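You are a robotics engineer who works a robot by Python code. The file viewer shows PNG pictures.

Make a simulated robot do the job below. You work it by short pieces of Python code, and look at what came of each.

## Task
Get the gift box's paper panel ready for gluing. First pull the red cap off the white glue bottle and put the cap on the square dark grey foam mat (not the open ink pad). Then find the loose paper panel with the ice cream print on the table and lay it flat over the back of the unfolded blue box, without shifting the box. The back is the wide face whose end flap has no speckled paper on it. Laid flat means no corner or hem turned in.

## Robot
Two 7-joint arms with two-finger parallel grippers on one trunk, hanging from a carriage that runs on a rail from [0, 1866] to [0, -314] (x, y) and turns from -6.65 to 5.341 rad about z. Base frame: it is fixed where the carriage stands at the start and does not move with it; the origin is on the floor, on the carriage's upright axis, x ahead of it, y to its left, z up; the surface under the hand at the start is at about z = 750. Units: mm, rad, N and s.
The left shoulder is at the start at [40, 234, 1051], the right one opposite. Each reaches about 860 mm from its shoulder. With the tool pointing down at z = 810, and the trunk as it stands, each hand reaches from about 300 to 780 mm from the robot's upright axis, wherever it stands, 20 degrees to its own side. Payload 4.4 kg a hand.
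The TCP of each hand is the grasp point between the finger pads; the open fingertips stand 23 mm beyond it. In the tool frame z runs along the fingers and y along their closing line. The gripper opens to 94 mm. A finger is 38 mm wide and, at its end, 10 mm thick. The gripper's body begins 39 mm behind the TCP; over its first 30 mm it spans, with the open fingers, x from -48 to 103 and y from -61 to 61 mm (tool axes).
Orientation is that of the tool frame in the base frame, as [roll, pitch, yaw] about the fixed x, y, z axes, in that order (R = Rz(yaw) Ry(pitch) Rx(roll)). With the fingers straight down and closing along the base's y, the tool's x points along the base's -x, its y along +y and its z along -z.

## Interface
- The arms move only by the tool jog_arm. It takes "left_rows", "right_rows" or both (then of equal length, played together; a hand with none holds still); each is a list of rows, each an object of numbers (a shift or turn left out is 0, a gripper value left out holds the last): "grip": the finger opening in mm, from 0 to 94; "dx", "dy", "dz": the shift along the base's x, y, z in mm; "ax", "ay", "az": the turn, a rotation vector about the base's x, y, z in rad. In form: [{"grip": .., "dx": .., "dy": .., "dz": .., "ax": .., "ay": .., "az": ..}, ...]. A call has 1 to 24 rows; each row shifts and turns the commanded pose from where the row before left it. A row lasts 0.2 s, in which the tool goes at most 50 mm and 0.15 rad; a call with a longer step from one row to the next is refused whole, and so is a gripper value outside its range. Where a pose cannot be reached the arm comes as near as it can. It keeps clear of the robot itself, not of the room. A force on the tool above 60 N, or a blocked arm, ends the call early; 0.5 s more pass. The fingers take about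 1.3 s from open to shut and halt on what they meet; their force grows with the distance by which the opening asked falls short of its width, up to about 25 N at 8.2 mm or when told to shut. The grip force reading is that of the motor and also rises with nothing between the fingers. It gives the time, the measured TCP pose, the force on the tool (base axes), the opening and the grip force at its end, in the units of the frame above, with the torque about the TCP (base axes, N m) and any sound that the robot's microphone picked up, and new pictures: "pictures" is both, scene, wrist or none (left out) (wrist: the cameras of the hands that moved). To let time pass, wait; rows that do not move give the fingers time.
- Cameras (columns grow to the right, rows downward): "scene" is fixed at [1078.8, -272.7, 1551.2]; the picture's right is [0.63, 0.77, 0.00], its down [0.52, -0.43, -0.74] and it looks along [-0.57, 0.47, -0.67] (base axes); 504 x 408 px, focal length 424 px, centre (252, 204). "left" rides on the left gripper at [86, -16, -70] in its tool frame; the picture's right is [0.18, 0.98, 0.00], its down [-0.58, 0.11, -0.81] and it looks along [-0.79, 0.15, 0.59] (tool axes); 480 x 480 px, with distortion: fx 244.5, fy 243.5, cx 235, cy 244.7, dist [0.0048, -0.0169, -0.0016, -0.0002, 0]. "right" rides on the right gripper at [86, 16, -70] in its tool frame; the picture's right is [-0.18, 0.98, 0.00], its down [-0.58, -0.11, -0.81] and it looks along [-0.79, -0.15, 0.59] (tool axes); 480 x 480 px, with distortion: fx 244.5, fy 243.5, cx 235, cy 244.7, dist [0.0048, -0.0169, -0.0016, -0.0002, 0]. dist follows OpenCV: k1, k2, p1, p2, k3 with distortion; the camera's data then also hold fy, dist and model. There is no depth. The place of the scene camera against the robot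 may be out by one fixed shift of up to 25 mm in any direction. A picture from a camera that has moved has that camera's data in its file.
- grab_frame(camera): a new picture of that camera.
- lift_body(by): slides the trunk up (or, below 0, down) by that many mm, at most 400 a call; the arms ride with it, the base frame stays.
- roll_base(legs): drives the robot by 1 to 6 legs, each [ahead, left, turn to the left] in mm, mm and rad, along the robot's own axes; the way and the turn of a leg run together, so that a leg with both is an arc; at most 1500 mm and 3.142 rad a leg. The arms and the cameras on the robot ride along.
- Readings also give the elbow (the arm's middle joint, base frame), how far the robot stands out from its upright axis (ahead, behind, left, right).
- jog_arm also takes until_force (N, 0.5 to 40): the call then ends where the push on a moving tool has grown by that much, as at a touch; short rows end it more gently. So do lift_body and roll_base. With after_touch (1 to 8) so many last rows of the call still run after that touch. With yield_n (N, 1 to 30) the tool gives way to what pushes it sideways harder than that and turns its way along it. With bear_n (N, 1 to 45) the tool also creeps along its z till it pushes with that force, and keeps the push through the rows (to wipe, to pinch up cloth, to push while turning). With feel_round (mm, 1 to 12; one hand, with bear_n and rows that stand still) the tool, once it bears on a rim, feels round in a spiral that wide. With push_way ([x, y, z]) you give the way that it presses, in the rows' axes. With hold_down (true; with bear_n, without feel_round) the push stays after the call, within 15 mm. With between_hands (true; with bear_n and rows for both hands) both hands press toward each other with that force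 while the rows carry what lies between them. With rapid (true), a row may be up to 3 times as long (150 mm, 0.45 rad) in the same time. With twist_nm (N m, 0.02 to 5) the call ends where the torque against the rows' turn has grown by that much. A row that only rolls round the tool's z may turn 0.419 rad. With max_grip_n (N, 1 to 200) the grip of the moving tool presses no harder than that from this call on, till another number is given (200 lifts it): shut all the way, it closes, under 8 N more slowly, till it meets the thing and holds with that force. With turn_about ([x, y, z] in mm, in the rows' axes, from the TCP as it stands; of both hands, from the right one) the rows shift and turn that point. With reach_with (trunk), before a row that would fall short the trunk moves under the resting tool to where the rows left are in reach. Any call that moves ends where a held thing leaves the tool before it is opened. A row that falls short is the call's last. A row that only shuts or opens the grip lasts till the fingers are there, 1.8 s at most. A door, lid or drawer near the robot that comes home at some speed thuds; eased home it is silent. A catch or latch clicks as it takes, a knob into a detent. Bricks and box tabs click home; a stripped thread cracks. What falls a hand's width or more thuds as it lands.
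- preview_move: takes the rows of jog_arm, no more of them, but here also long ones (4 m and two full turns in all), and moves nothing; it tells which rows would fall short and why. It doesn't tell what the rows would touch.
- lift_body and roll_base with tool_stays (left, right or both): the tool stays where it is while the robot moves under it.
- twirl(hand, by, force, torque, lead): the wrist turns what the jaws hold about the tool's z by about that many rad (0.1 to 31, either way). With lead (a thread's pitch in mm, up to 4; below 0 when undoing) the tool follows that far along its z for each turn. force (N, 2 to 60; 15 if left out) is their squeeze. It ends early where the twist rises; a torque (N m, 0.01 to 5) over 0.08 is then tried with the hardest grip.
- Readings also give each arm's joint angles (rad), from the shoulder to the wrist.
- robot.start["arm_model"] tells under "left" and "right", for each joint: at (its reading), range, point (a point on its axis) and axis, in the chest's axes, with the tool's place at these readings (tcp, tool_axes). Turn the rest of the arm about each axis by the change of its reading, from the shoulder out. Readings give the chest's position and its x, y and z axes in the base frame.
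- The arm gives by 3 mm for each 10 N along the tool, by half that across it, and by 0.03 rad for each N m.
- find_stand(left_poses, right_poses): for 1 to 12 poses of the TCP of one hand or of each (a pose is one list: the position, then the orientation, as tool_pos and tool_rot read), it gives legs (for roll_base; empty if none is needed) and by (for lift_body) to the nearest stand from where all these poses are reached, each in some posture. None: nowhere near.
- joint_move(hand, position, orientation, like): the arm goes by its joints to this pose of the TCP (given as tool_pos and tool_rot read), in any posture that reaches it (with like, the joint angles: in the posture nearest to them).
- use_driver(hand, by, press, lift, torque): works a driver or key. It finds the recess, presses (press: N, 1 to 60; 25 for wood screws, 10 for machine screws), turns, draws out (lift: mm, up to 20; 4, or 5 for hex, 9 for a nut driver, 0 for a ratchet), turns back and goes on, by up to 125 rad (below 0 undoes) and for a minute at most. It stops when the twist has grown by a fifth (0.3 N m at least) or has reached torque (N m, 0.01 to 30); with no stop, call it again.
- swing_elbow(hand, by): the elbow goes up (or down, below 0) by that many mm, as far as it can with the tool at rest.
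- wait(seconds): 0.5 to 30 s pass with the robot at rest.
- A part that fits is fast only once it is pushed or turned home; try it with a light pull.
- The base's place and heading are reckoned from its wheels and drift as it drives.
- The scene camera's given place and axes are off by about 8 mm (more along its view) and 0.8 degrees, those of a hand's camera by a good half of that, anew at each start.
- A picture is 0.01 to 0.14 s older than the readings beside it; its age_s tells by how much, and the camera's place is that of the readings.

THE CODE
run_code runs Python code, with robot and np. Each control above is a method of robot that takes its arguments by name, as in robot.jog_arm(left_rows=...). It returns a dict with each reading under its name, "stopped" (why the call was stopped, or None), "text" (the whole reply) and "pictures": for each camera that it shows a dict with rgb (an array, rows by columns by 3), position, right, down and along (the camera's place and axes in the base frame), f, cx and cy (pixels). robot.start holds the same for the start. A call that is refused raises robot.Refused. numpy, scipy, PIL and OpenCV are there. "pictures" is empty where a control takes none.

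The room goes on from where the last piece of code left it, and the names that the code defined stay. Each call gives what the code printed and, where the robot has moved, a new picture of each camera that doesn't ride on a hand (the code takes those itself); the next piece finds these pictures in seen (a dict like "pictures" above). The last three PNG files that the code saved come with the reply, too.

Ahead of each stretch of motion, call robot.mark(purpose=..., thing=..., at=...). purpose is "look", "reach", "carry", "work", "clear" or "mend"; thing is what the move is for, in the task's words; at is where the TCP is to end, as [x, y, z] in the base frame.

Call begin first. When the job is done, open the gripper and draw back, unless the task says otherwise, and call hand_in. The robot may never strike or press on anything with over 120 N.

Request:
begin()

```text
The code runs in /workdir/runs/start0.
time_s: 0.0
left_tool_pos: [376.0, 454.7, 1069.9]
left_tool_rot: [3.141, 0.0, -3.141]
left_ft_force: [-0.2, 0.4, -0.1]
left_wrist_torque: [-0.01, 0.03, -0.02]
left_gripper_width: 93.9
left_grip_force: 0.1
left_joint angles: [-0.024, 1.96, 0.271, 1.974, 2.023, -1.627, 0.475]
left_elbow: [75.5, 576.2, 1199.8]
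right_tool_pos: [516.5, 29.7, 1109.3]
right_tool_rot: [-3.141, -0.001, -3.141]
right_ft_force: [0.7, 0.0, 0.7]
right_wrist_torque: [0.03, 0.01, 0.01]
right_gripper_width: 94.1
right_grip_force: 0.0
right_joint angles: [1.824, 0.131, -1.293, 1.346, -1.382, 1.922, -1.859]
right_elbow: [402.1, -256.6, 1155.2]
trunk travel left (down, up): [-348.0, 422.0]
robot x, y, heading: [0.0, 2.5, 0.001]
stands out: [565.0, 94.0, 658.0, 328.0]
chest position: [-1.7, -0.0, 1050.3]
chest axes: [[1.0, 0.0, 0.0], [0.0, 1.0, 0.0], [0.0, 0.0, 1.0]]
at 0 s; pictures: scene
```

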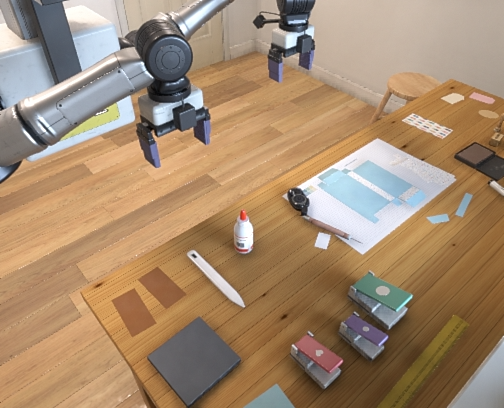

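```python
import numpy as np, cv2
from PIL import Image
print(robot.start.keys())
print(robot.start['arm_model'])
P={}
for c in ['scene','left','right']:
    r=robot.grab_frame(camera=c)
    p=r['pictures'][c]; P[c]=p
    print(c,{k:v for k,v in p.items() if k!='rgb'})
    im=Image.fromarray(p['rgb']); im=im.resize((im.width*2,im.height*2),Image.LANCZOS); im.save(c+'.png')
```

```text
dict_keys(['stopped', 'text', 'time_s', 'left_tool_pos', 'left_tool_rot', 'left_ft_force', 'left_wrist_torque', 'left_gripper_width', 'left_grip_force', 'left_joint angles', 'left_elbow', 'right_tool_pos', 'right_tool_rot', 'right_ft_force', 'right_wrist_torque', 'right_gripper_width', 'right_grip_force', 'right_joint angles', 'right_elbow', 'trunk travel left (down, up)', 'robot x, y, heading', 'stands out', 'chest position', 'chest axes', 'pictures', 'arm_model'])
{'left': {'at': [-0.02409, 1.96018, 0.26983, 1.97344, 2.02353, -1.62752, 0.47456], 'range': [[-1.15192, 2.96706], [-0.40143, 2.56563], [-2.56563, 2.56563], [0.03491, 2.51327], [-2.86234, 2.86234], [-2.00713, 2.00713], [-3.00197, 3.00197]], 'point': [[40.0, 161.4, 0.0], [40.0, 234.4, 0.0], [41.0, 338.3, 42.7], [73.7, 577.6, 149.2], [178.4, 555.6, 168.7], [375.0, 454.7, 181.3], [375.0, 454.7, 126.3]], 'axis': [[0.0, -1.0, 0.0], [0.9997, 0.0, -0.024], [-0.0091, -0.9251, -0.3796], [0.2451, 0.366, -0.8978], [-0.8884, 0.4556, -0.0568], [-0.4563, -0.8898, -0.0001], [-0.0002, 0.0, 1.0]], 'slides': [False, False, False, False, False, False, False], 'tcp': [375.1, 454.7, 19.3], 'tool_axes': [[-1.0, -0.0008, -0.0002], [-0.0008, 1.0, 0.0], [0.0002, 0.0, -1.0]]}, 'right': {'at': [1.82352, 0.1316, -1.29311, 1.34652, -1.38265, 1.92196, -1.8579], 'range': [[-1.15192, 2.96706], [-0.40143, 2.56563], [-2.56563, 2.56563], [0.03491, 2.51327], [-2.86234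, 2.86234], [-2.00713, 2.00713], [-3.00197, 3.00197]], 'point': [[40.0, -161.4, 0.0], [40.0, -234.3, 0.0], [147.8, -249.1, 27.9], [401.1, -253.7, 102.1], [457.7, -170.5, 143.5], [516.6, 28.8, 219.8], [516.6, 28.8, 164.8]], 'axis': [[0.0, -1.0, 0.0], [0.2501, 0.0, -0.9682], [0.9599, -0.1312, 0.2479], [-0.2753, -0.2717, 0.9222], [0.2658, 0.9003, 0.3446], [-0.9591, 0.2832, 0.0], [0.0002, 0.0006, -1.0]], 'slides': [False, False, False, False, False, False, False], 'tcp': [516.6, 28.9, 57.8], 'tool_axes': [[-1.0, -0.0001, -0.0002], [-0.0001, 1.0, 0.0006], [0.0002, 0.0006, -1.0]]}}
scene {'position': array([1078.8, -272.7, 1551.2]), 'right': array([0.6321, 0.7749, 0.    ]), 'down': array([ 0.521 , -0.4251, -0.7402]), 'along': array([-0.5735,  0.4679, -0.6724]), 'f': 423.7, 'cx': 252.0, 'cy': 204.0, 'age_s': 0.11}
left {'position': array([ 290.4,  439. , 1141. ]), 'right': array([-1.857e-01,  9.826e-01,  3.000e-04]), 'down': array([0.5804, 0.1093, 0.8069]), 'along': array([ 0.7928,  0.1501, -0.5906]), 'f': 244.5, 'cx': 235.0, 'cy': 244.7, 'fy': 243.5, 'dist': array([ 0.0048, -0.0169, -0.0016, -0.0002,  0.    ]), 'model': 'radial', 'age_s': 0.042}
right {'position': array([ 429.3,   44.6, 1177.8]), 'right': array([1.849e-01, 9.827e-01, 1.000e-04]), 'down': array([ 0.5812, -0.1094,  0.8064]), 'along': array([ 0.7925, -0.1491, -0.5913]), 'f': 244.5, 'cx': 235.0, 'cy': 244.7, 'fy': 243.5, 'dist': array([ 0.0048, -0.0169, -0.0016, -0.0002,  0.    ]), 'model': 'radial', 'age_s': 0.034}
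at 0 s; pictures: scene.png, left.png, right.png
```

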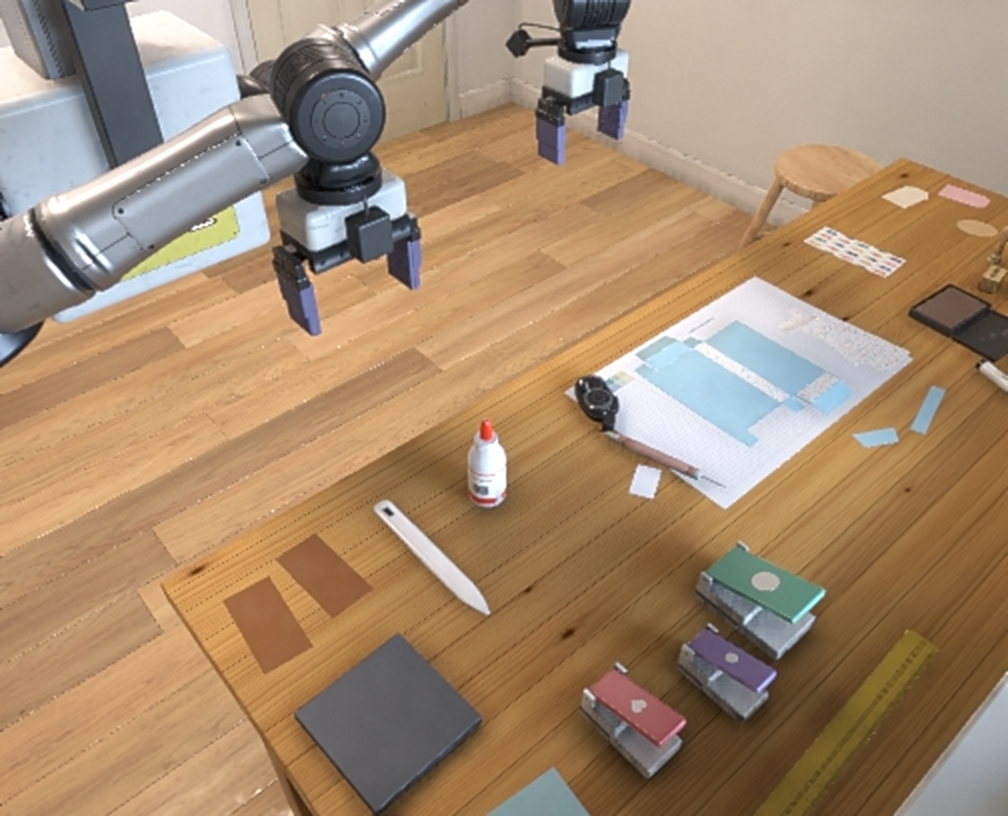

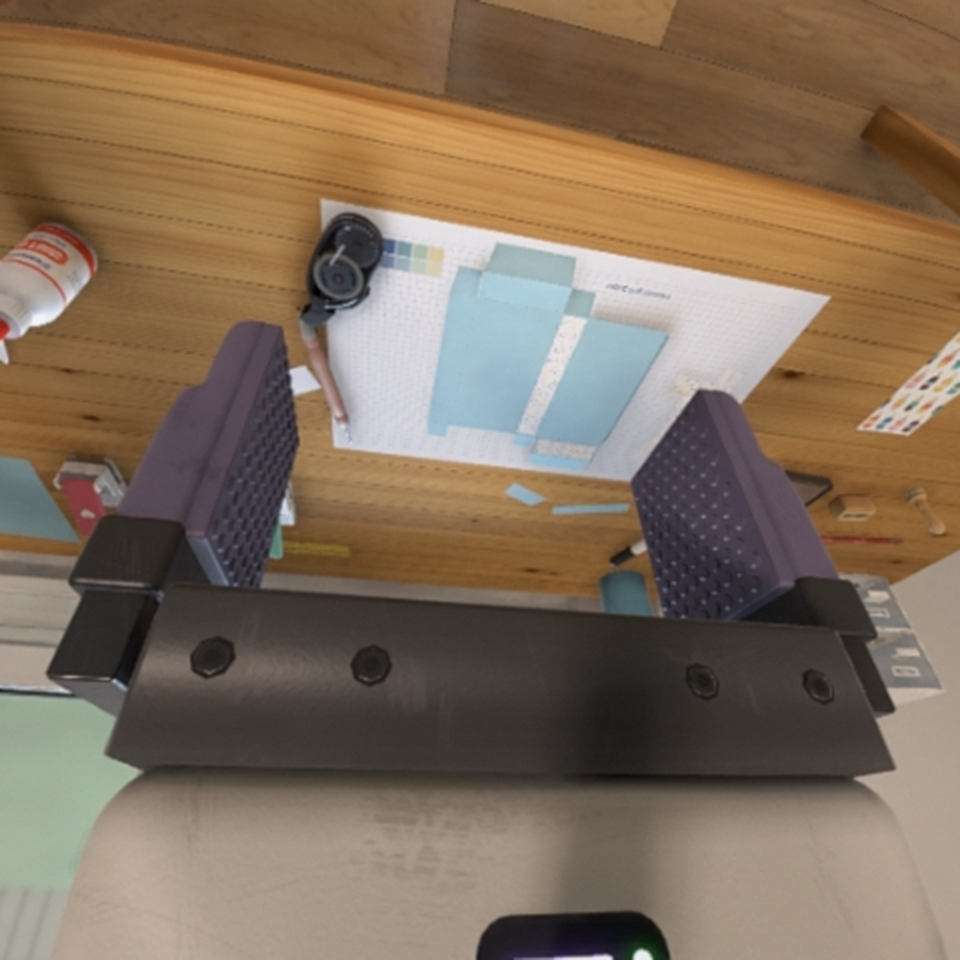

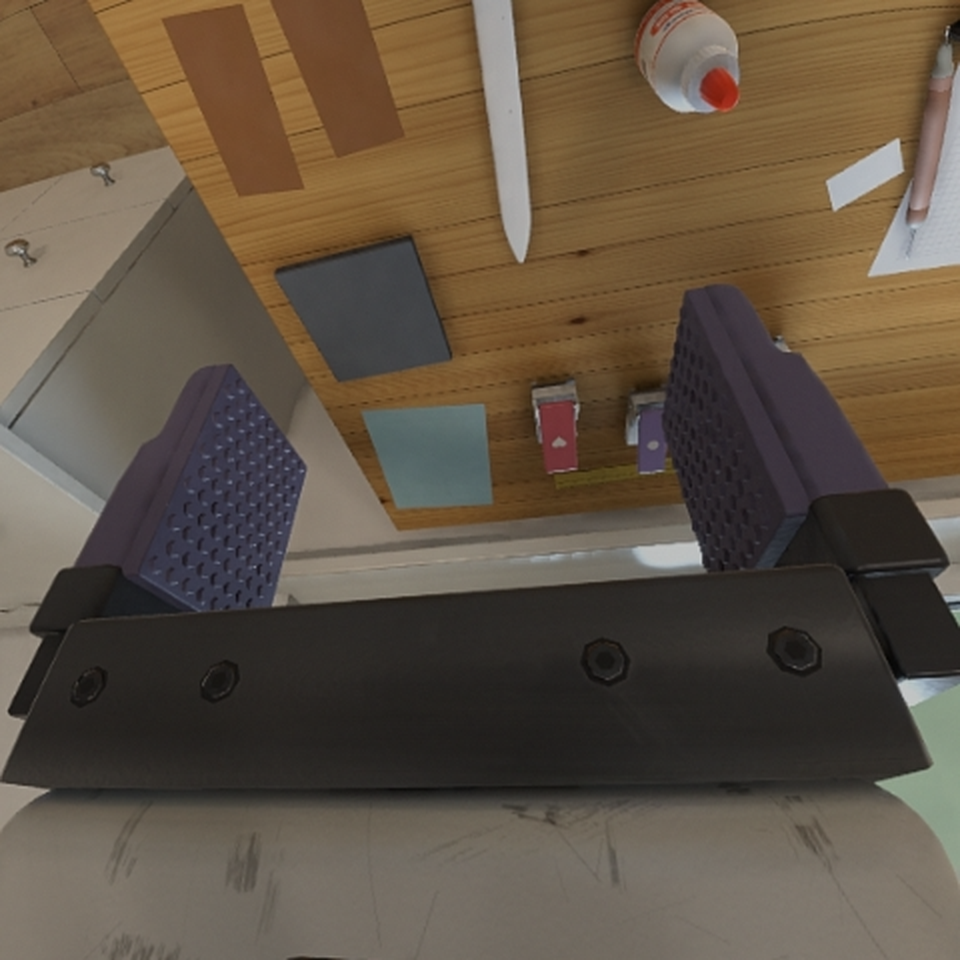

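```python
from scipy.spatial.transform import Rotation as Rot
def ray(p,u,v):
    if 'dist' in p:
        K=np.array([[p['f'],0,p['cx']],[0,p['fy'],p['cy']],[0,0,1]])
        x,y=cv2.undistortPoints(np.array([[[u,v]]],float),K,np.array(p['dist'])).ravel()
    else:
        x=(u-p['cx'])/p['f']; y=(v-p['cy'])/p['f']
    d=x*np.array(p['right'])+y*np.array(p['down'])+np.array(p['along'])
    return np.array(p['position'],float), d/np.linalg.norm(d)
def onz(p,u,v,z=750):
    o,d=ray(p,u,v); return o+d*(z-o[2])/d[2]
def proj(p,X):
    X=np.array(X,float)-p['position']
    c=np.array([X@p['right'],X@p['down'],X@p['along']])
    if 'dist' in p:
        K=np.array([[p['f'],0,p['cx']],[0,p['fy'],p['cy']],[0,0,1]])
        return cv2.projectPoints(c.reshape(1,3),np.zeros(3),np.zeros(3),K,np.array(p['dist']))[0].ravel()
    return np.array([p['cx']+p['f']*c[0]/c[2],p['cy']+p['f']*c[1]/c[2]])
def tri(obs):
    A=np.zeros((3,3));b=np.zeros(3);rs=[]
    for p,u,v in obs:
        o,d=ray(p,u,v);M=np.eye(3)-np.outer(d,d);A+=M;b+=M@o;rs.append((o,M))
    X=np.linalg.solve(A,b)
    return X.round(1),[round(float(np.linalg.norm(M@(X-o))),1) for o,M in rs]
from PIL import ImageDraw
def crop(p,box,name,s=8,grid=10):
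    u0,v0,u1,v1=box
    rgb=p['rgb'] if isinstance(p,dict) else p
    im=Image.fromarray(rgb).crop(box).resize(((u1-u0)*s,(v1-v0)*s),Image.BICUBIC)
    d=ImageDraw.Draw(im)
    if grid:
        for u in range((u0//grid+1)*grid,u1,grid):
            x=(u-u0+.5)*s; d.line([(x,0),(x,8)],fill=(255,255,0)); d.text((x-8,9),str(u),fill=(255,255,0))
        for v in range((v0//grid+1)*grid,v1,grid):
            y=(v-v0+.5)*s; d.line([(0,y),(8,y)],fill=(255,255,0)); d.text((10,y-5),str(v),fill=(255,255,0))
    im.save(name)
def avg(c,n=6):
    a=[robot.grab_frame(camera=c)['pictures'][c] for i in range(n)]
    p=dict(a[-1]); p['rgb']=np.mean([x['rgb'].astype(float) for x in a],0).round().astype(np.uint8); return p
P0={c:avg(c) for c in ['scene','left','right']}
crop(P0['scene'],(275,100,475,260),'a.png',5)
crop(P0['left'],(200,110,400,260),'b.png',5)
crop(P0['left'],(400,140,480,240),'c.png',9)
```

```text
at 0 s; pictures: a.png, b.png, c.png
```

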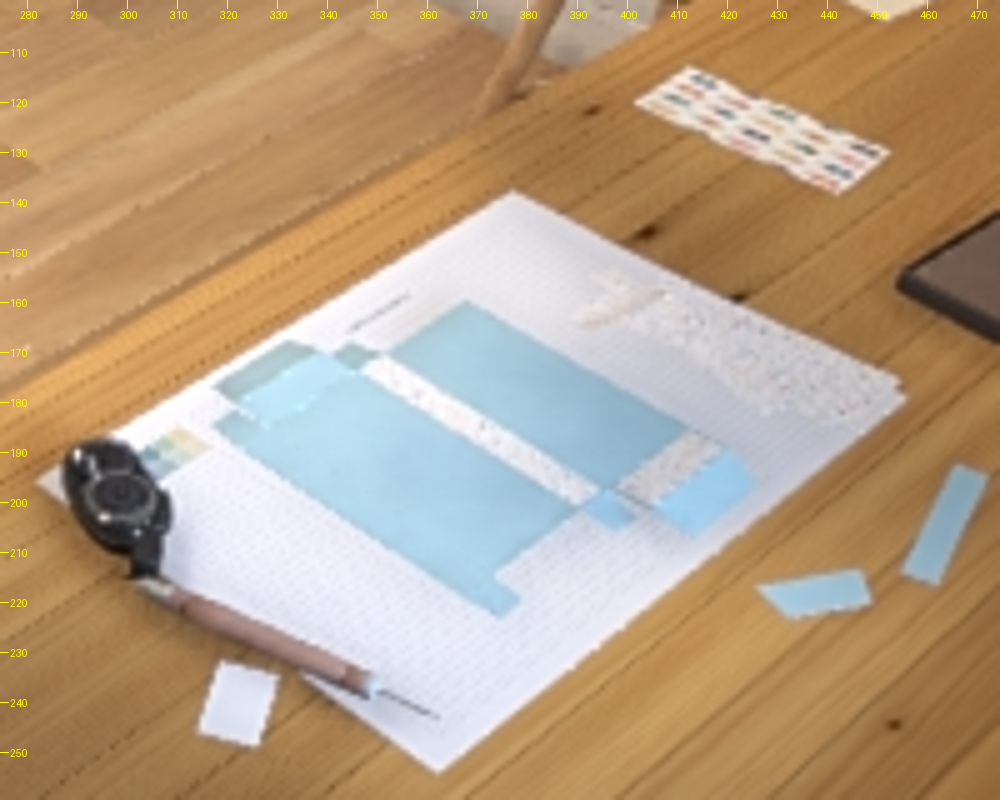

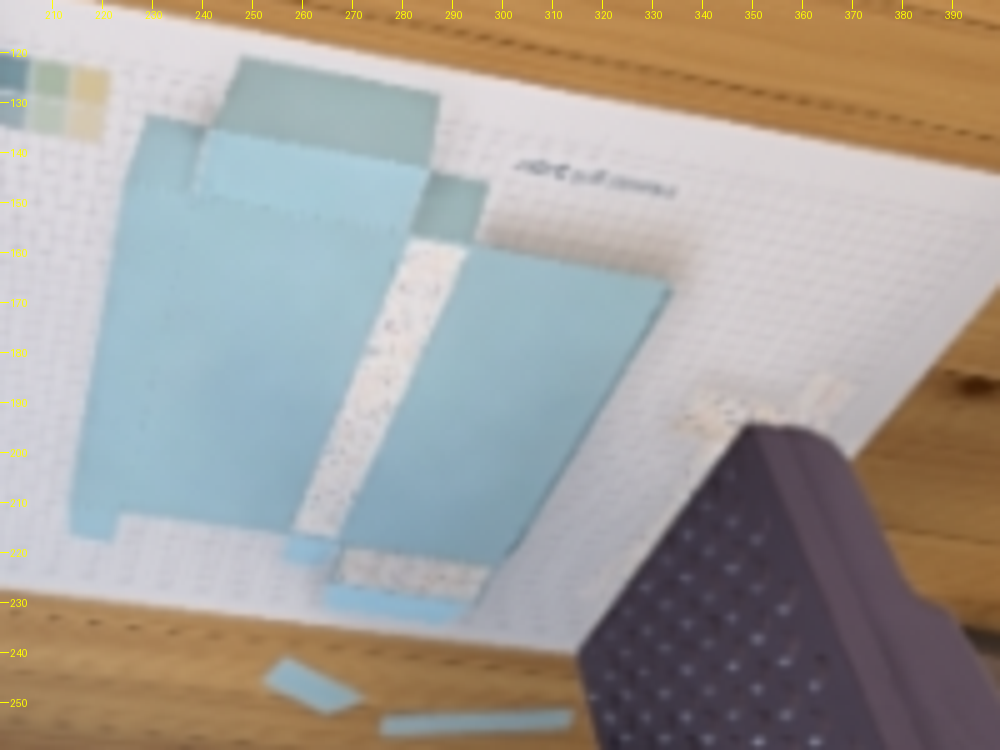

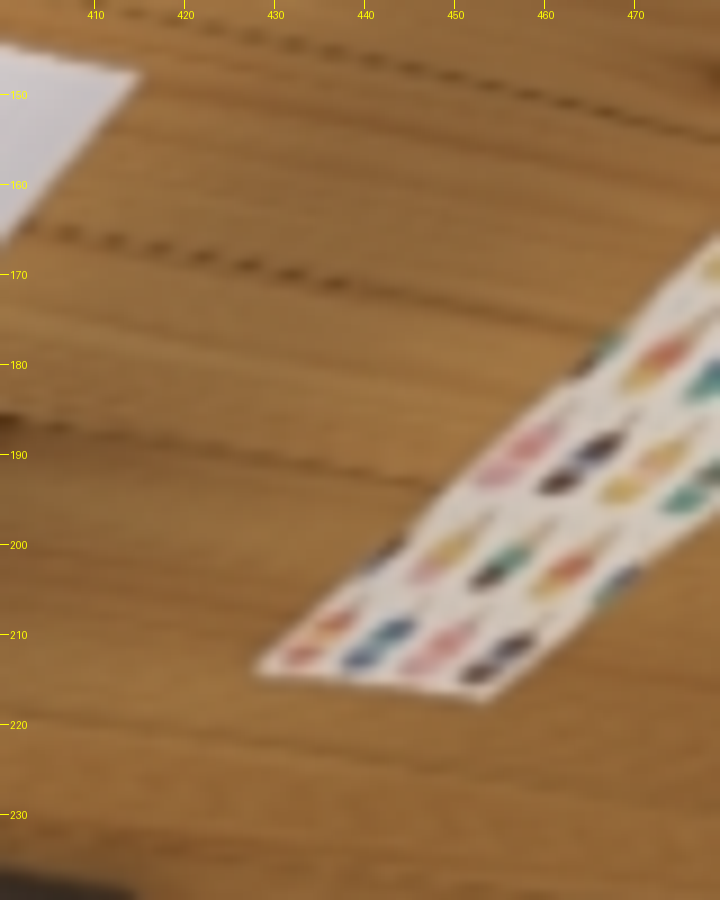

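```python
def projN(p,X):
    X=np.array(X,float).reshape(-1,3)-p['position']
    c=np.stack([X@p['right'],X@p['down'],X@p['along']],1)
    x=c[:,0]/c[:,2];y=c[:,1]/c[:,2]
    if 'dist' in p:
        k1,k2,p1,p2,k3=p['dist'];r2=x*x+y*y;k=1+k1*r2+k2*r2*r2
        xd=x*k+2*p1*x*y+p2*(r2+2*x*x);yd=y*k+p1*(r2+2*y*y)+2*p2*x*y
        u=p['cx']+p['f']*xd;v=p['cy']+p['fy']*yd
        bad=(r2>2.6)
    else:
        u=p['cx']+p['f']*x;v=p['cy']+p['f']*y;bad=np.zeros(len(u),bool)
    bad|=c[:,2]<=0
    u[bad]=-99;v[bad]=-99
    return np.stack([u,v],1)
def ortho(p,xr,yr,name=None,z=750,s=2,grid=50):
    # picture: right = +y ; down = +x
    ys=np.arange(yr[0],yr[1],1/s);xs=np.arange(xr[0],xr[1],1/s)
    Y,X=np.meshgrid(ys,xs)
    uv=projN(p,np.stack([X.ravel(),Y.ravel(),np.full(X.size,z)],1)).reshape(X.shape+(2,)).astype(np.float32)
    a=cv2.remap(p['rgb'],uv[...,0],uv[...,1],cv2.INTER_CUBIC)
    if name:
        im=Image.fromarray(a);d=ImageDraw.Draw(im)
        for x in range(int(np.ceil(xr[0]/grid))*grid,int(xr[1]),grid):
            d.text((2,(x-xr[0])*s-5),str(x),fill=(255,255,0))
            for y in range(int(np.ceil(yr[0]/grid))*grid,int(yr[1]),grid):
                u=(y-yr[0])*s;v=(x-xr[0])*s
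                d.line([(u-3,v),(u+3,v)],fill=(255,0,0));d.line([(u,v-3),(u,v+3)],fill=(255,0,0))
        for y in range(int(np.ceil(yr[0]/grid))*grid,int(yr[1]),grid):
            d.text(((y-yr[0])*s-8,2),str(y),fill=(255,255,0))
        im.save(name)
    return a
ortho(P0['scene'],(250,950),(-250,1150),'a.png',s=1)
ortho(P0['left'],(250,950),(-250,1150),'b.png',s=1)
ortho(P0['right'],(250,950),(-250,1150),'c.png',s=1)
S,L,R_=P0['scene'],P0['left'],P0['right']
print('sheet corners',tri([(S,377,137.5),(L,415.3,147.6)]),tri([(S,281.5,196),(L,160,99)]),tri([(S,362,254),(L,166,223),(R_,434,137.5)]))
print('panel',tri([(S,442,138.5),(L,427.5,214)]),tri([(S,452.5,130),(L,453.5,217.3)]))
print('cap tip',tri([(S,243.3,210),(R_,363,50)]))
```

```text
sheet corners (array([448.6, 751.1, 802.6]), [2.1, 2.1]) (array([452.5, 357.9, 779.8]), [11.0, 11.0]) (array([726.7, 357.7, 772.2]), [4.8, 6.7, 9.1])
panel (array([581.1, 905. , 797. ]), [7.2, 7.2]) (array([577.9, 967.3, 800. ]), [8.8, 8.8])
cap tip (array([525.5, 150.5, 898.3]), [2.7, 2.7])
at 0 s; pictures: a.png, b.png, c.png
```

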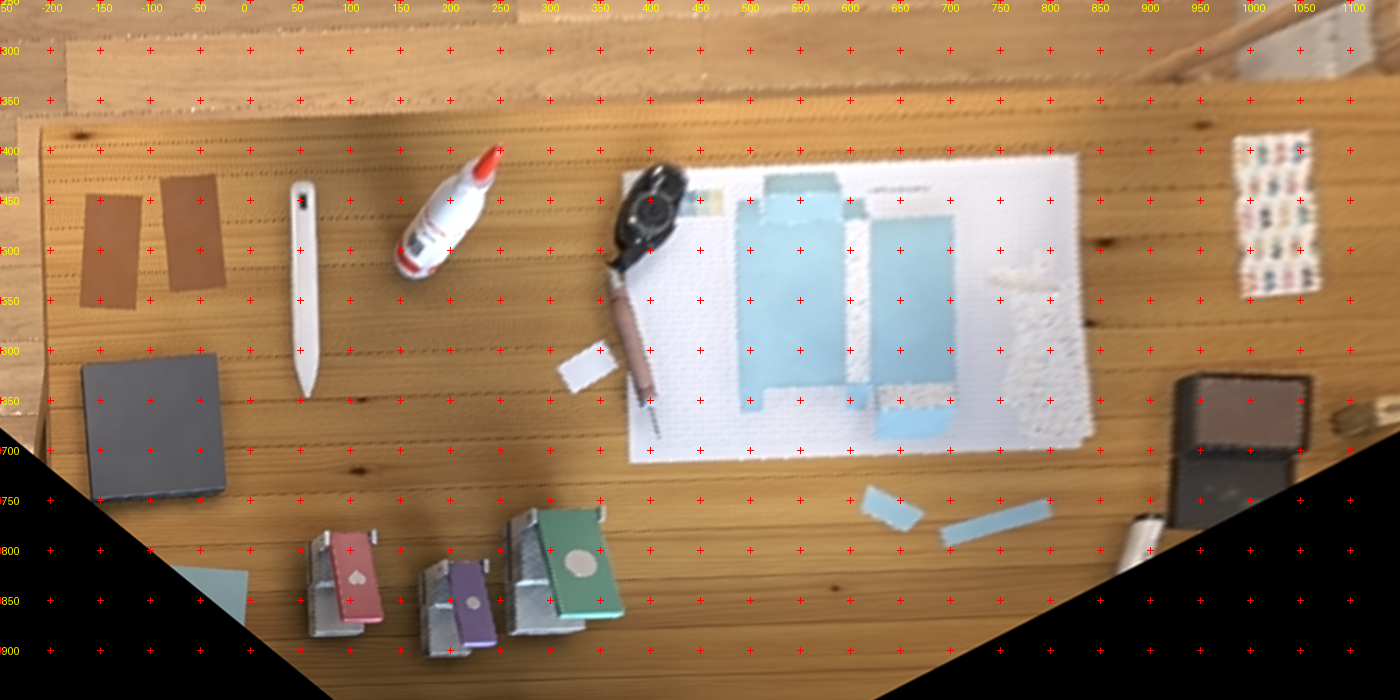

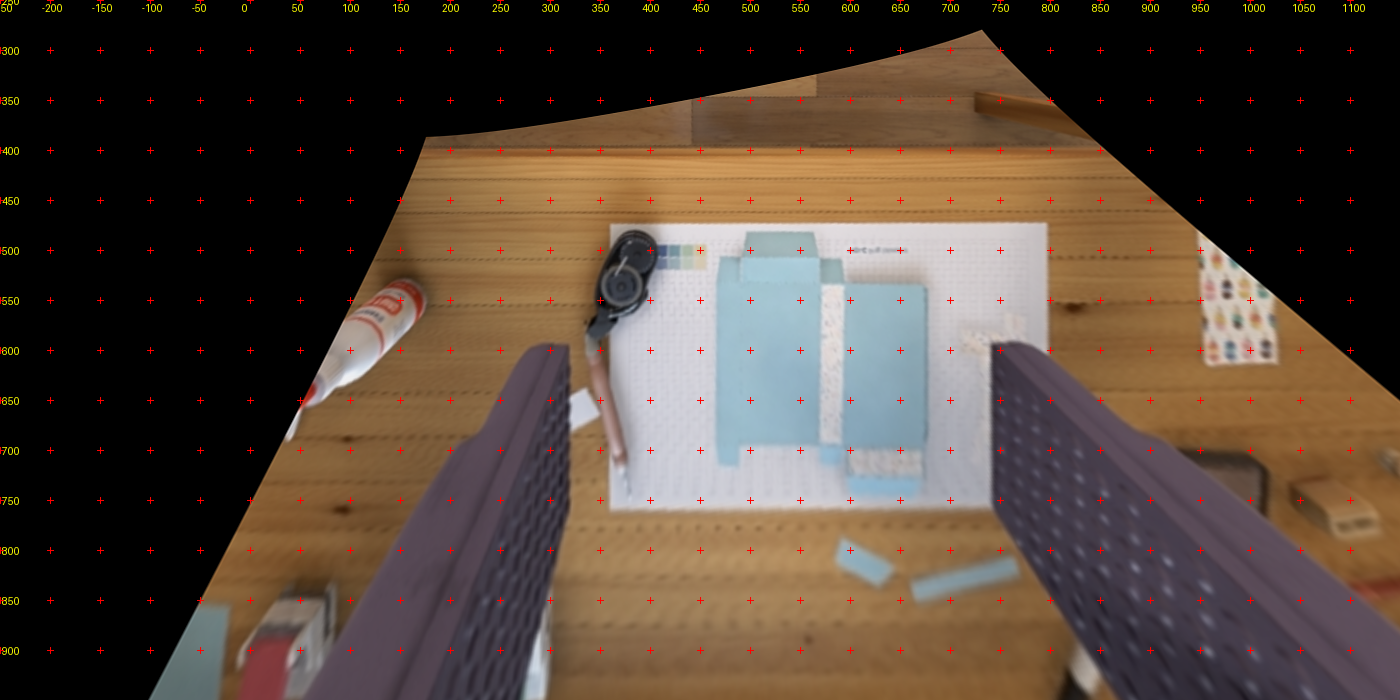

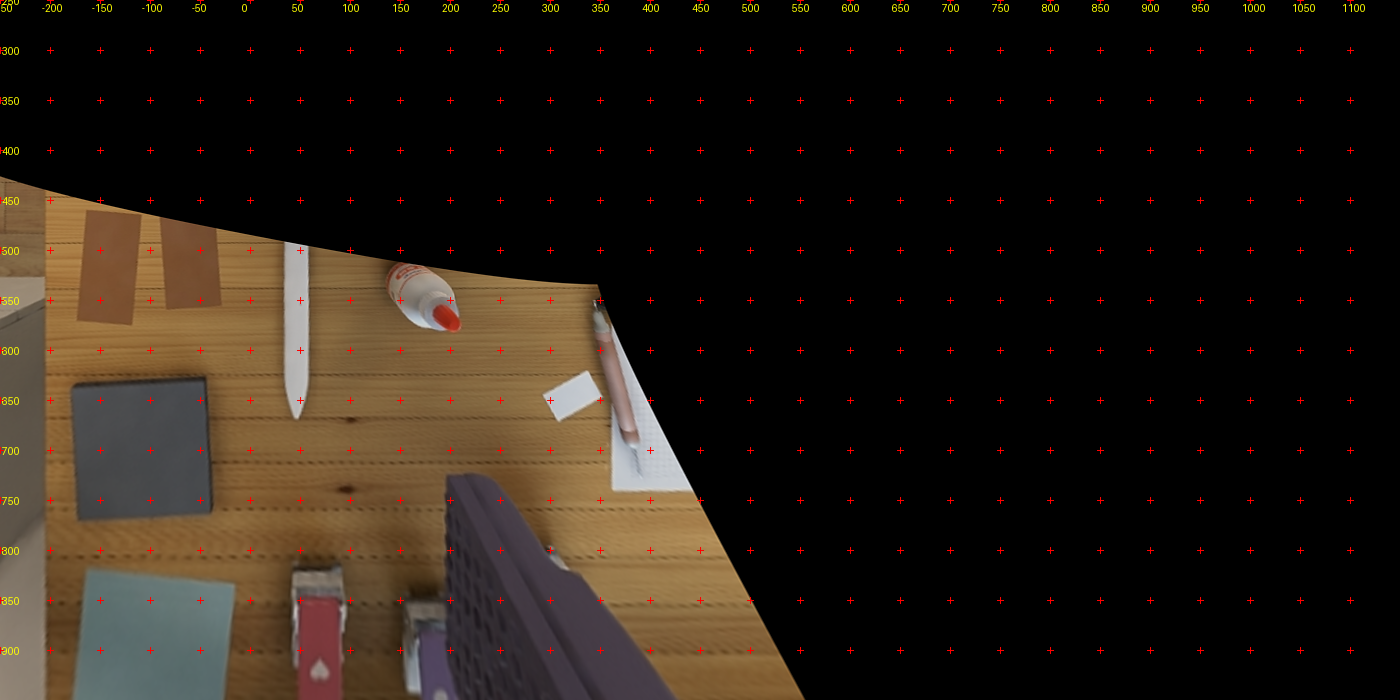

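```python
crop(S,(220,200,270,262),'a.png',15,5)
crop(S,(120,0,330,180),'b.png',5)
crop(R_,(305,0,385,70),'c.png',12,5)
```

```text
at 0 s; pictures: a.png, b.png, c.png
```

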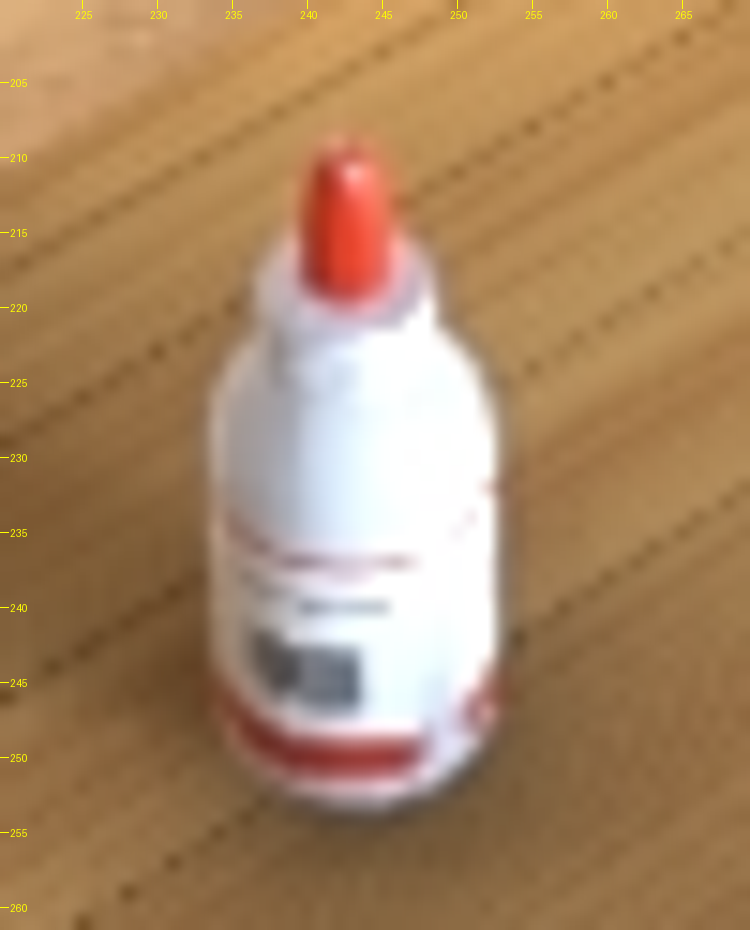

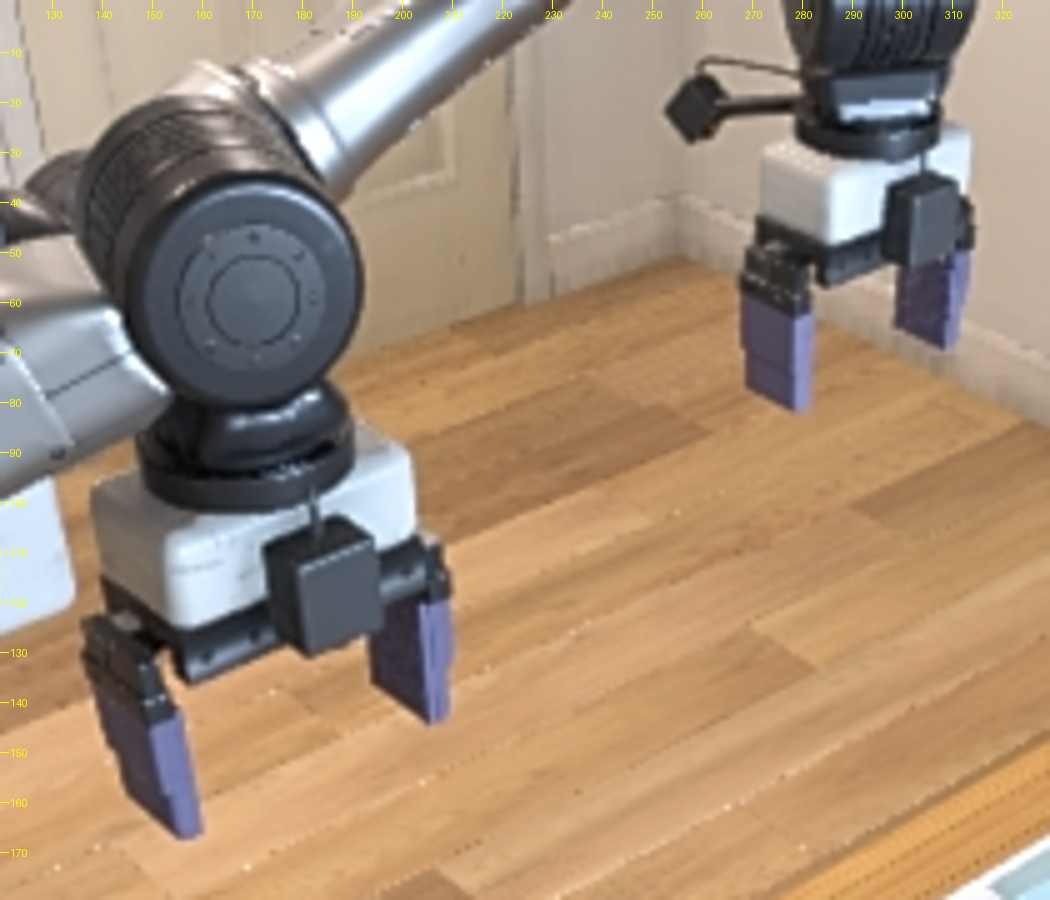

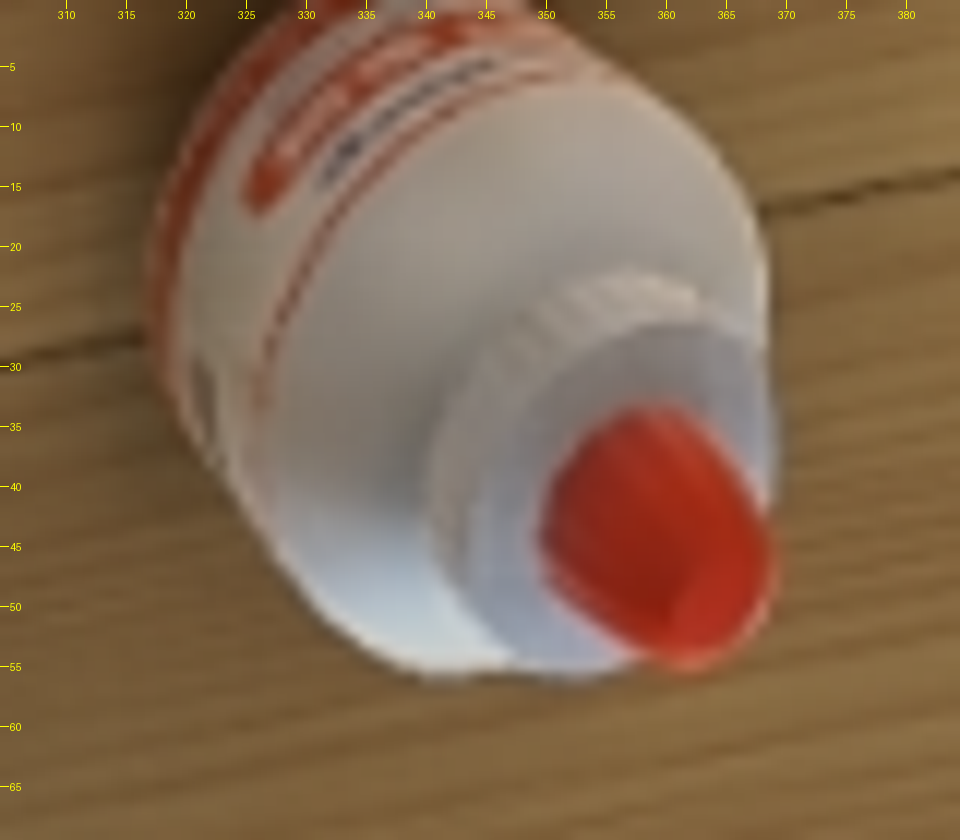

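```python
from scipy.optimize import least_squares
def corr(p,e):
    # e: shift (3) and rotation (3) in the camera's own axes
    A=np.stack([p['right'],p['down'],p['along']],1)
    U,_,Vt=np.linalg.svd(A);A=U@Vt
    q=dict(p);q['position']=np.array(p['position'])+A@e[:3]
    B=A@Rot.from_rotvec(e[3:]).as_matrix()
    q['right'],q['down'],q['along']=B[:,0],B[:,1],B[:,2];return q
def gray(a): return cv2.cvtColor(a,cv2.COLOR_RGB2GRAY).astype(np.float32)
def match(pa,xa,pb,xb,z=750,h=20,w=12,s=2):
    a=ortho(pa,(xa[0]-h,xa[0]+h),(xa[1]-h,xa[1]+h),z=z,s=s).astype(np.float32)
    b=ortho(pb,(xb[0]-h-w,xb[0]+h+w),(xb[1]-h-w,xb[1]+h+w),z=z,s=s).astype(np.float32)
    m=cv2.matchTemplate(b,a,cv2.TM_CCOEFF_NORMED);_,mx,_,l=cv2.minMaxLoc(m)
    X=(xb[0]-w+l[1]/s,xb[1]-w+l[0]/s)
    return projN(pa,[xa[0],xa[1],z])[0],projN(pb,[X[0],X[1],z])[0],mx,X
pairs=[('scene',(720,108),'right',(739,96)),('scene',(640,58),'right',(661,46)),('scene',(617,337),'right',(645,322)),('scene',(556,-170),'right',(570,-173)),('scene',(536,-24),'right',(555,-29)),('scene',(712,379),'right',(739,361)),('scene',(822,-2),'right',(834,-15)),('scene',(650,113),'right',(669,100)),
('scene',(712,379),'left',(759,360)),('scene',(404,827),'left',(473,797)),('scene',(493,854),'left',(557,824)),('scene',(758,642),'left',(812,614)),('scene',(772,745),'left',(829,715)),('scene',(547,990),'left',(614,954)),('scene',(540,1070),'left',(612,1028)),('scene',(720,108),'left',(759,91)),('scene',(650,113),'left',(688,97)),('scene',(838,585),'left',(889,558)),
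('right',(739,96),'left',(759,91)),('right',(669,100),'left',(688,97)),('right',(739,361),'left',(759,360))]
M0=[]
for a,xa,b,xb in pairs:
    ua,ub,mx,X=match(P0[a],xa,P0[b],xb,w=6)
    print(a,b,xb,X,round(mx,2))
    if mx>0.6:M0.append((a,ua,b,ub))
tips=[((535.5,-27.3,1086.3),(156,167)),((535.5,76.7,1086.3),(205.5,144.3)),((497.5,76.7,1086.3),(193.5,134.5)),((395,397.7,1046.9),(278.5,82)),((395,501.7,1046.9),(308.5,69.5))]
def res(x):
    E={'scene':x[0:6],'left':x[6:12],'right':x[12:18]};z=x[18]
    Q={c:corr(P0[c],E[c]) for c in E};r=[]
    for a,ua,b,ub in M0:
        X=onz(Q[b],*ub,z);r+=list((projN(Q[a],X)[0]-ua)/0.5)
    for X,u in tips: r+=list((projN(Q['scene'],X)[0]-u)/1.0)
    r+=list(x[0:3]/12)+list(x[3:6]/0.01)+list(x[6:9]/3)+list(x[9:12]/.005)+list(x[12:15]/3)+list(x[15:18]/.005)
    return np.array(r)
x0=np.zeros(19);x0[18]=750
so=least_squares(res,x0);np.set_printoptions(suppress=True,precision=4,linewidth=150)
print(so.x,so.cost);print(np.sqrt(np.diag(np.linalg.inv(so.jac.T@so.jac))));print(so.fun.round(1))
E={'scene':so.x[0:6],'left':so.x[6:12],'right':so.x[12:18]};ZT=so.x[18]
Q0={c:corr(P0[c],E[c]) for c in E}
print('cap top',tri([(Q0['scene'],242.5,210),(Q0['right'],364,50)]),'cap base',tri([(Q0['scene'],242.5,217.8),(Q0['right'],357.5,42.5)]),'collar top',tri([(Q0['scene'],242.5,218),(Q0['right'],356.5,41.3)]))
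print('base',onz(Q0['scene'],243.5,246.5,ZT))
```

```text
scene right (739, 96) (738.5, 95.5) 0.98
scene right (661, 46) (661.0, 47.0) 0.97
scene right (645, 322) (646.0, 322.0) 0.97
scene right (570, -173) (569.5, -172.5) 0.97
scene right (555, -29) (555.0, -29.0) 0.95
scene right (739, 361) (739.5, 361.5) 0.99
scene right (834, -15) (834.5, -15.5) 0.99
scene right (669, 100) (670.0, 102.5) 0.96
scene left (759, 360) (759.0, 359.0) 0.99
scene left (473, 797) (472.0, 797.0) 0.98
scene left (557, 824) (558.0, 823.0) 0.97
scene left (812, 614) (810.5, 613.5) 0.98
scene left (829, 715) (829.5, 709.5) 0.96
scene left (614, 954) (616.0, 952.0) 0.95
scene left (612, 1028) (611.5, 1028.5) 0.94
scene left (759, 91) (759.0, 91.5) 0.97
scene left (688, 97) (689.5, 98.5) 0.95
scene left (889, 558) (889.5, 558.5) 0.84
right left (759, 91) (759.5, 92.0) 0.96
right left (688, 97) (688.5, 97.0) 0.93
right left (759, 360) (758.0, 358.5) 0.98
[ -3.9651  15.3005   5.2256  -0.0114   0.0193   0.019   -0.7503  -4.9395  -1.3834   0.0052   0.0012   0.0017   2.287    0.845    9.0168  -0.0054
  -0.0008  -0.0025 748.5263] 21.110630549886128
[3.6804 2.7302 5.562  0.0029 0.0039 0.0027 2.5225 2.1927 1.7827 0.0025 0.0033 0.002  1.867  2.2832 1.4854 0.0035 0.0034 0.0027 2.5703]
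[-0.1 -0.3  0.   1.7  0.3 -0.3 -0.2 -0.3  0.  -0.3  0.5 -0.8 -0.6  0.7 -0.1 -0.8  0.7 -0.5  0.3  0.   0.1 -0.5 -0.9 -0.6 -0.8  1.5  0.3  0.1  0.2
  0.1 -0.1  0.  -0.3 -0.3  0.9 -0.7 -0.4  0.3  0.4  0.3 -0.3  0.   0.5 -0.1 -0.1 -0.2 -0.   0.8  0.3  0.9 -0.2  0.9 -0.3  1.3  0.4 -1.1  1.9  1.9
 -0.3 -1.6 -0.5  1.   0.2  0.3  0.8  0.3  3.  -1.1 -0.2 -0.5]
cap top (array([541.3, 156.3, 873. ]), [0.0, 0.0]) cap base (array([541.3, 156.4, 848.5]), [0.6, 0.6]) collar top (array([540.7, 156.3, 847.1]), [0.0, 0.0])
base [541.6059 156.6183 748.5263]
at 0 s; pictures: none, as the robot has not moved
```

```python
from scipy.interpolate import CubicSpline, PchipInterpolator
from scipy.spatial.transform import Slerp
ST=robot.start
def pose(h,st=None):
    st=st or ST
    return np.array(st[h+'_tool_pos'],float),Rot.from_euler('xyz',st[h+'_tool_rot'])
def Rzx(z,x):
    z=np.array(z,float);z/=np.linalg.norm(z);x=np.array(x,float);x-=z*(x@z);x/=np.linalg.norm(x)
    return Rot.from_matrix(np.stack([x,np.cross(z,x),z],1))
def prof(n,ramp=0.25):
    t=(np.arange(n)+.5)/n;v=np.minimum(1,np.minimum(t,1-t)/ramp) if n>2 else np.ones(n)
    return np.r_[0,np.cumsum(v)/v.sum()].clip(0,1)
def bez(pts,s):
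    pts=[np.array(p,float) for p in pts];t=np.linspace(0,1,400)[:,None];q=pts
    while len(q)>1:q=[(1-t)*a+t*b for a,b in zip(q[:-1],q[1:])]
    q=q[0];l=np.r_[0,np.cumsum(np.linalg.norm(np.diff(q,axis=0),axis=1))]
    if l[-1]<1e-6:return np.repeat(pts[0][None],len(s),0)
    return np.stack([np.interp(s*l[-1],l,q[:,i]) for i in range(3)],1)
def torows(Ps,Rs,G=None):
    rows=[]
    for i in range(1,len(Ps)):
        d=Ps[i]-Ps[i-1];a=(Rs[i]*Rs[i-1].inv()).as_rotvec()
        r=dict(dx=float(d[0]),dy=float(d[1]),dz=float(d[2]),ax=float(a[0]),ay=float(a[1]),az=float(a[2]))
        if G is not None:r['grip']=float(G[i])
        rows.append(r)
    return rows
def path(h,to,R=None,n=10,via=(),grip=None,start=None,ramp=0.25,g0=None):
    p0,R0=start or pose(h);R=R0 if R is None else R
    s=prof(n,ramp);Ps=bez([p0,*via,to],s);Rs=Slerp([0,1],Rot.concatenate([R0,R]))(s)
    G=None
    if grip is not None:G=np.full(n+1,float(grip))
    return torows(Ps,Rs,G)
def mx(rows):return round(max(np.linalg.norm([r.get(k,0) for k in('dx','dy','dz')]) for r in rows),1),round(max(np.linalg.norm([r.get(k,0) for k in('ax','ay','az')]) for r in rows),3)
def do(r,show=True):
    global ST
    ST=r
    if show:print(r['text'])
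    return r
B=np.array([541.4,156.4])
psi=np.radians(-50);tl=np.radians(10)
zL=np.array([np.cos(tl)*np.cos(psi),np.cos(tl)*np.sin(psi),-np.sin(tl)])
RL=Rzx(zL,[0,0,1]);uL=-np.array([np.cos(psi),np.sin(psi),0])
RR=Rzx([0,0,-1],uL)
gL=np.r_[B,801]+uL*4;preL=gL+uL*75+[0,0,35]
gR=np.r_[B,876];preR=gR+[0,0,85]
rl=path('left',preL,RL,22,via=[(440,330,1000)],ramp=.2);rr=path('right',preR,RR,22,via=[(541,140,1080)],grip=45,ramp=.2)
print(mx(rl),mx(rr))
rl2=rl+path('left',gL,RL,1,start=(preL,RL))+[{}];rr2=rr+[{}]+path('right',gR,RR,1,start=(preR,RR))
rl2[-1]={'dx':0};rr2[-2]={'dx':0}
r=robot.preview_move(left_rows=rl2,right_rows=rr2);print(r)
```

```text
(np.float64(20.2), np.float64(0.141)) (np.float64(11.9), np.float64(0.05))
{'stopped': None, 'text': 'left hand would fall short: row 16, 17, 18, 19, 20, 21, 22, 23, 24 (row 16: joint 1, 5 at its end (1 is at the shoulder); short by 10.0 mm and 0.07 rad; another posture of the arm reaches the last pose; with reach_with the robot looks for a place from which the rows are in reach)', 'left hand would fall short': 'row 16, 17, 18, 19, 20, 21, 22, 23, 24 (row 16: joint 1, 5 at its end (1 is at the shoulder); short by 10.0 mm and 0.07 rad; another posture of the arm reaches the last pose; with reach_with the robot looks for a place from which the rows are in reach)', 'pictures': {}}
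at 0 s; pictures: scene
```

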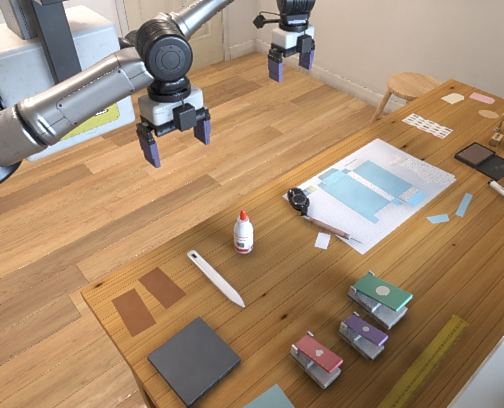

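```python
AM=robot.start['arm_model']
def fk(h,q,chest=None,full=False):
    m=AM[h];chest=np.array(ST['chest position'] if chest is None else chest,float)
    Rm=np.eye(3);t=np.zeros(3);pts=[];axs=[]
    for i in range(7):
        a=np.array(m['axis'][i]);a=a/np.linalg.norm(a);p=np.array(m['point'][i])
        pts.append(Rm@p+t+chest);axs.append(Rm@a)
        Ri=cv2.Rodrigues(a*(q[i]-m['at'][i]))[0]
        t=Rm@(p-Ri@p)+t;Rm=Rm@Ri
    P_=Rm@np.array(m['tcp'])+t+chest;T=Rm@np.array(m['tool_axes']).T
    if full:return P_,T,np.array(pts),np.array(axs)
    return P_,T
def ik(h,p,R,q0,chest=None,it=100):
    rg=np.array(AM[h]['range']);q=np.array(q0,float);Rt=R.as_matrix()
    for k in range(it):
        P_,T,pts,axs=fk(h,q,chest,True)
        e=np.r_[(p-P_)/300,cv2.Rodrigues(Rt@T.T)[0].ravel()]
        if np.linalg.norm(e)<1e-4:break
        J=np.r_[np.cross(axs,P_-pts).T/300,axs.T]
        dq=J.T@np.linalg.solve(J@J.T+1e-3*np.eye(6),e);dq*=min(1,0.3/np.abs(dq).max())
        q=np.clip(q+dq,rg[:,0],rg[:,1])
    return q,np.linalg.norm(e)
def sim(h,rows,q=None,start=None,chest=None):
    q=ST[h+'_joint angles'] if q is None else q;p,R=start or pose(h);out=[]
    for r in rows:
        p=p+[r.get(k,0) for k in('dx','dy','dz')];R=Rot.from_rotvec([r.get(k,0) for k in('ax','ay','az')])*R
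        q,e=ik(h,p,R,q,chest);out.append((q,e))
    return out
def Lpose(psi,tl):
    psi=np.radians(psi);tl=np.radians(tl)
    z=np.array([np.cos(tl)*np.cos(psi),np.cos(tl)*np.sin(psi),-np.sin(tl)])
    return Rzx(z,[0,0,1]),-np.array([np.cos(psi),np.sin(psi),0])
for ps in(-60,-70,-80,-90,-100):
  for t_ in (10,16):
    RL,uL=Lpose(ps,t_);gL=np.r_[B,801]+uL*4;preL=gL+uL*75+[0,0,35]
    rl=path('left',preL,RL,22,via=[(480,380,1000)],ramp=.2)+path('left',gL,RL,2,start=(preL,RL))
    o=sim('left',rl);f=fk('left',o[-1][0],full=True)
    print(ps,t_,o[-1][0].round(2),round(o[-1][1],3),f[2][3].round(),f[2][5].round(),f[3][5].round(2),robot.preview_move(left_rows=rl)['text'][:150])
print('tape',tri([(Q0['scene'],298.5,198),(Q0['left'],169.5,137.5)]))
```

```text
-60 10 [ 0.81  0.93 -1.19  1.82  2.47 -0.21  1.73] 0.0 [225. 518. 889.] [460. 298. 829.] [-0.05 -0.23  0.97] left hand would fall short: row 16, 17, 18, 19, 20, 21, 23, 24 (row 16: joint 1, 5 at its end (1 is at the shoulder); short by 21.0 mm and 0.14 rad; a
-60 16 [-1.15  2.57  0.36  1.86  1.68  0.77  3.  ] 0.254 [ 343.  429. 1154.] [474. 300. 884.] [-0.85 -0.52 -0.05] left hand would fall short: row 16, 17, 18, 19, 20, 21, 23, 24 (row 16: joint 1, 5 at its end (1 is at the shoulder); short by 3.0 mm and 0.017 rad; a
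-70 10 [-1.15  2.57  0.28  1.75  1.46  0.98  3.  ] 0.458 [ 342.  431. 1153.] [493. 340. 878.] [-0.88 -0.4  -0.24] left hand would fall short: row 15, 16, 17, 18, 19, 20, 21, 23, 24 (row 15: joint 1, 5 at its end (1 is at the shoulder); short by 9.0 mm and 0.052 ra
-70 16 [-1.15  2.57  0.28  1.77  1.44  0.86  3.  ] 0.416 [ 342.  431. 1153.] [488. 338. 876.] [-0.9  -0.38 -0.24] left hand would fall short: row 16, 17, 18, 19, 20, 21, 23, 24 (row 16: joint 1, 5 at its end (1 is at the shoulder); short by 11.0 mm and 0.07 rad; a
-80 10 [-1.15  2.04  1.31  2.04  2.86 -0.33  0.97] 1.505 [ 221.  555. 1123.] [ 444.  316. 1137.] [-0.39 -0.28  0.88] left hand would fall short: row 15, 16, 17, 18, 19, 20, 21, 23, 24 (row 15: joint 1, 5 at its end (1 is at the shoulder); short by 15.0 mm and 0.087 r
-80 16 [-1.15  2.12  1.2   1.94  2.86 -0.36  1.16] 1.201 [ 243.  539. 1129.] [ 478.  312. 1107.] [-0.3  -0.36  0.89] left hand would fall short: row 16, 17, 18, 19, 20, 21, 23, 24 (row 16: joint 1, 5 at its end (1 is at the shoulder); short by 18.0 mm and 0.105 rad; 
-90 10 [-1.15  2.19  1.16  1.77  2.86 -0.65  1.05] 1.192 [ 263.  523. 1137.] [ 520.  323. 1109.] [-0.26 -0.41  0.87] left hand would fall short: row 15, 16, 17, 18, 19, 20, 21, 23, 24 (row 15: joint 1, 5 at its end (1 is at the shoulder); short by 21.0 mm and 0.105 r
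-90 16 [-1.15  2.22  1.1   1.75  2.86 -0.63  1.15] 1.033 [ 272.  515. 1139.] [ 528.  317. 1091.] [-0.22 -0.45  0.86] left hand would fall short: row 15, 16, 17, 18, 19, 20, 21, 23, 24 (row 15: joint 1, 5 at its end (1 is at the shoulder); short by 5.0 mm and 0.017 ra
-100 10 [-1.15  2.29  1.09  1.6   2.86 -0.89  1.07] 1.07 [ 288.  498. 1146.] [ 561.  323. 1103.] [-0.22 -0.49  0.84] left hand would fall short: row 15, 16, 17, 18, 19, 20, 21, 23, 24 (row 15: joint 1, 5 at its end (1 is at the shoulder); short by 21.0 mm and 0.105 r
-100 16 [-1.15  2.31  1.05  1.6   2.86 -0.86  1.13] 0.947 [ 294.  492. 1147.] [ 564.  317. 1088.] [-0.19 -0.52  0.83] left hand would fall short: row 15, 16, 17, 18, 19, 20, 21, 23, 24 (row 15: joint 1, 5 at its end (1 is at the shoulder); short by 11.0 mm and 0.052 r
tape (array([515.9, 374.1, 763.7]), [0.5, 0.5])
at 0 s; pictures: scene
```

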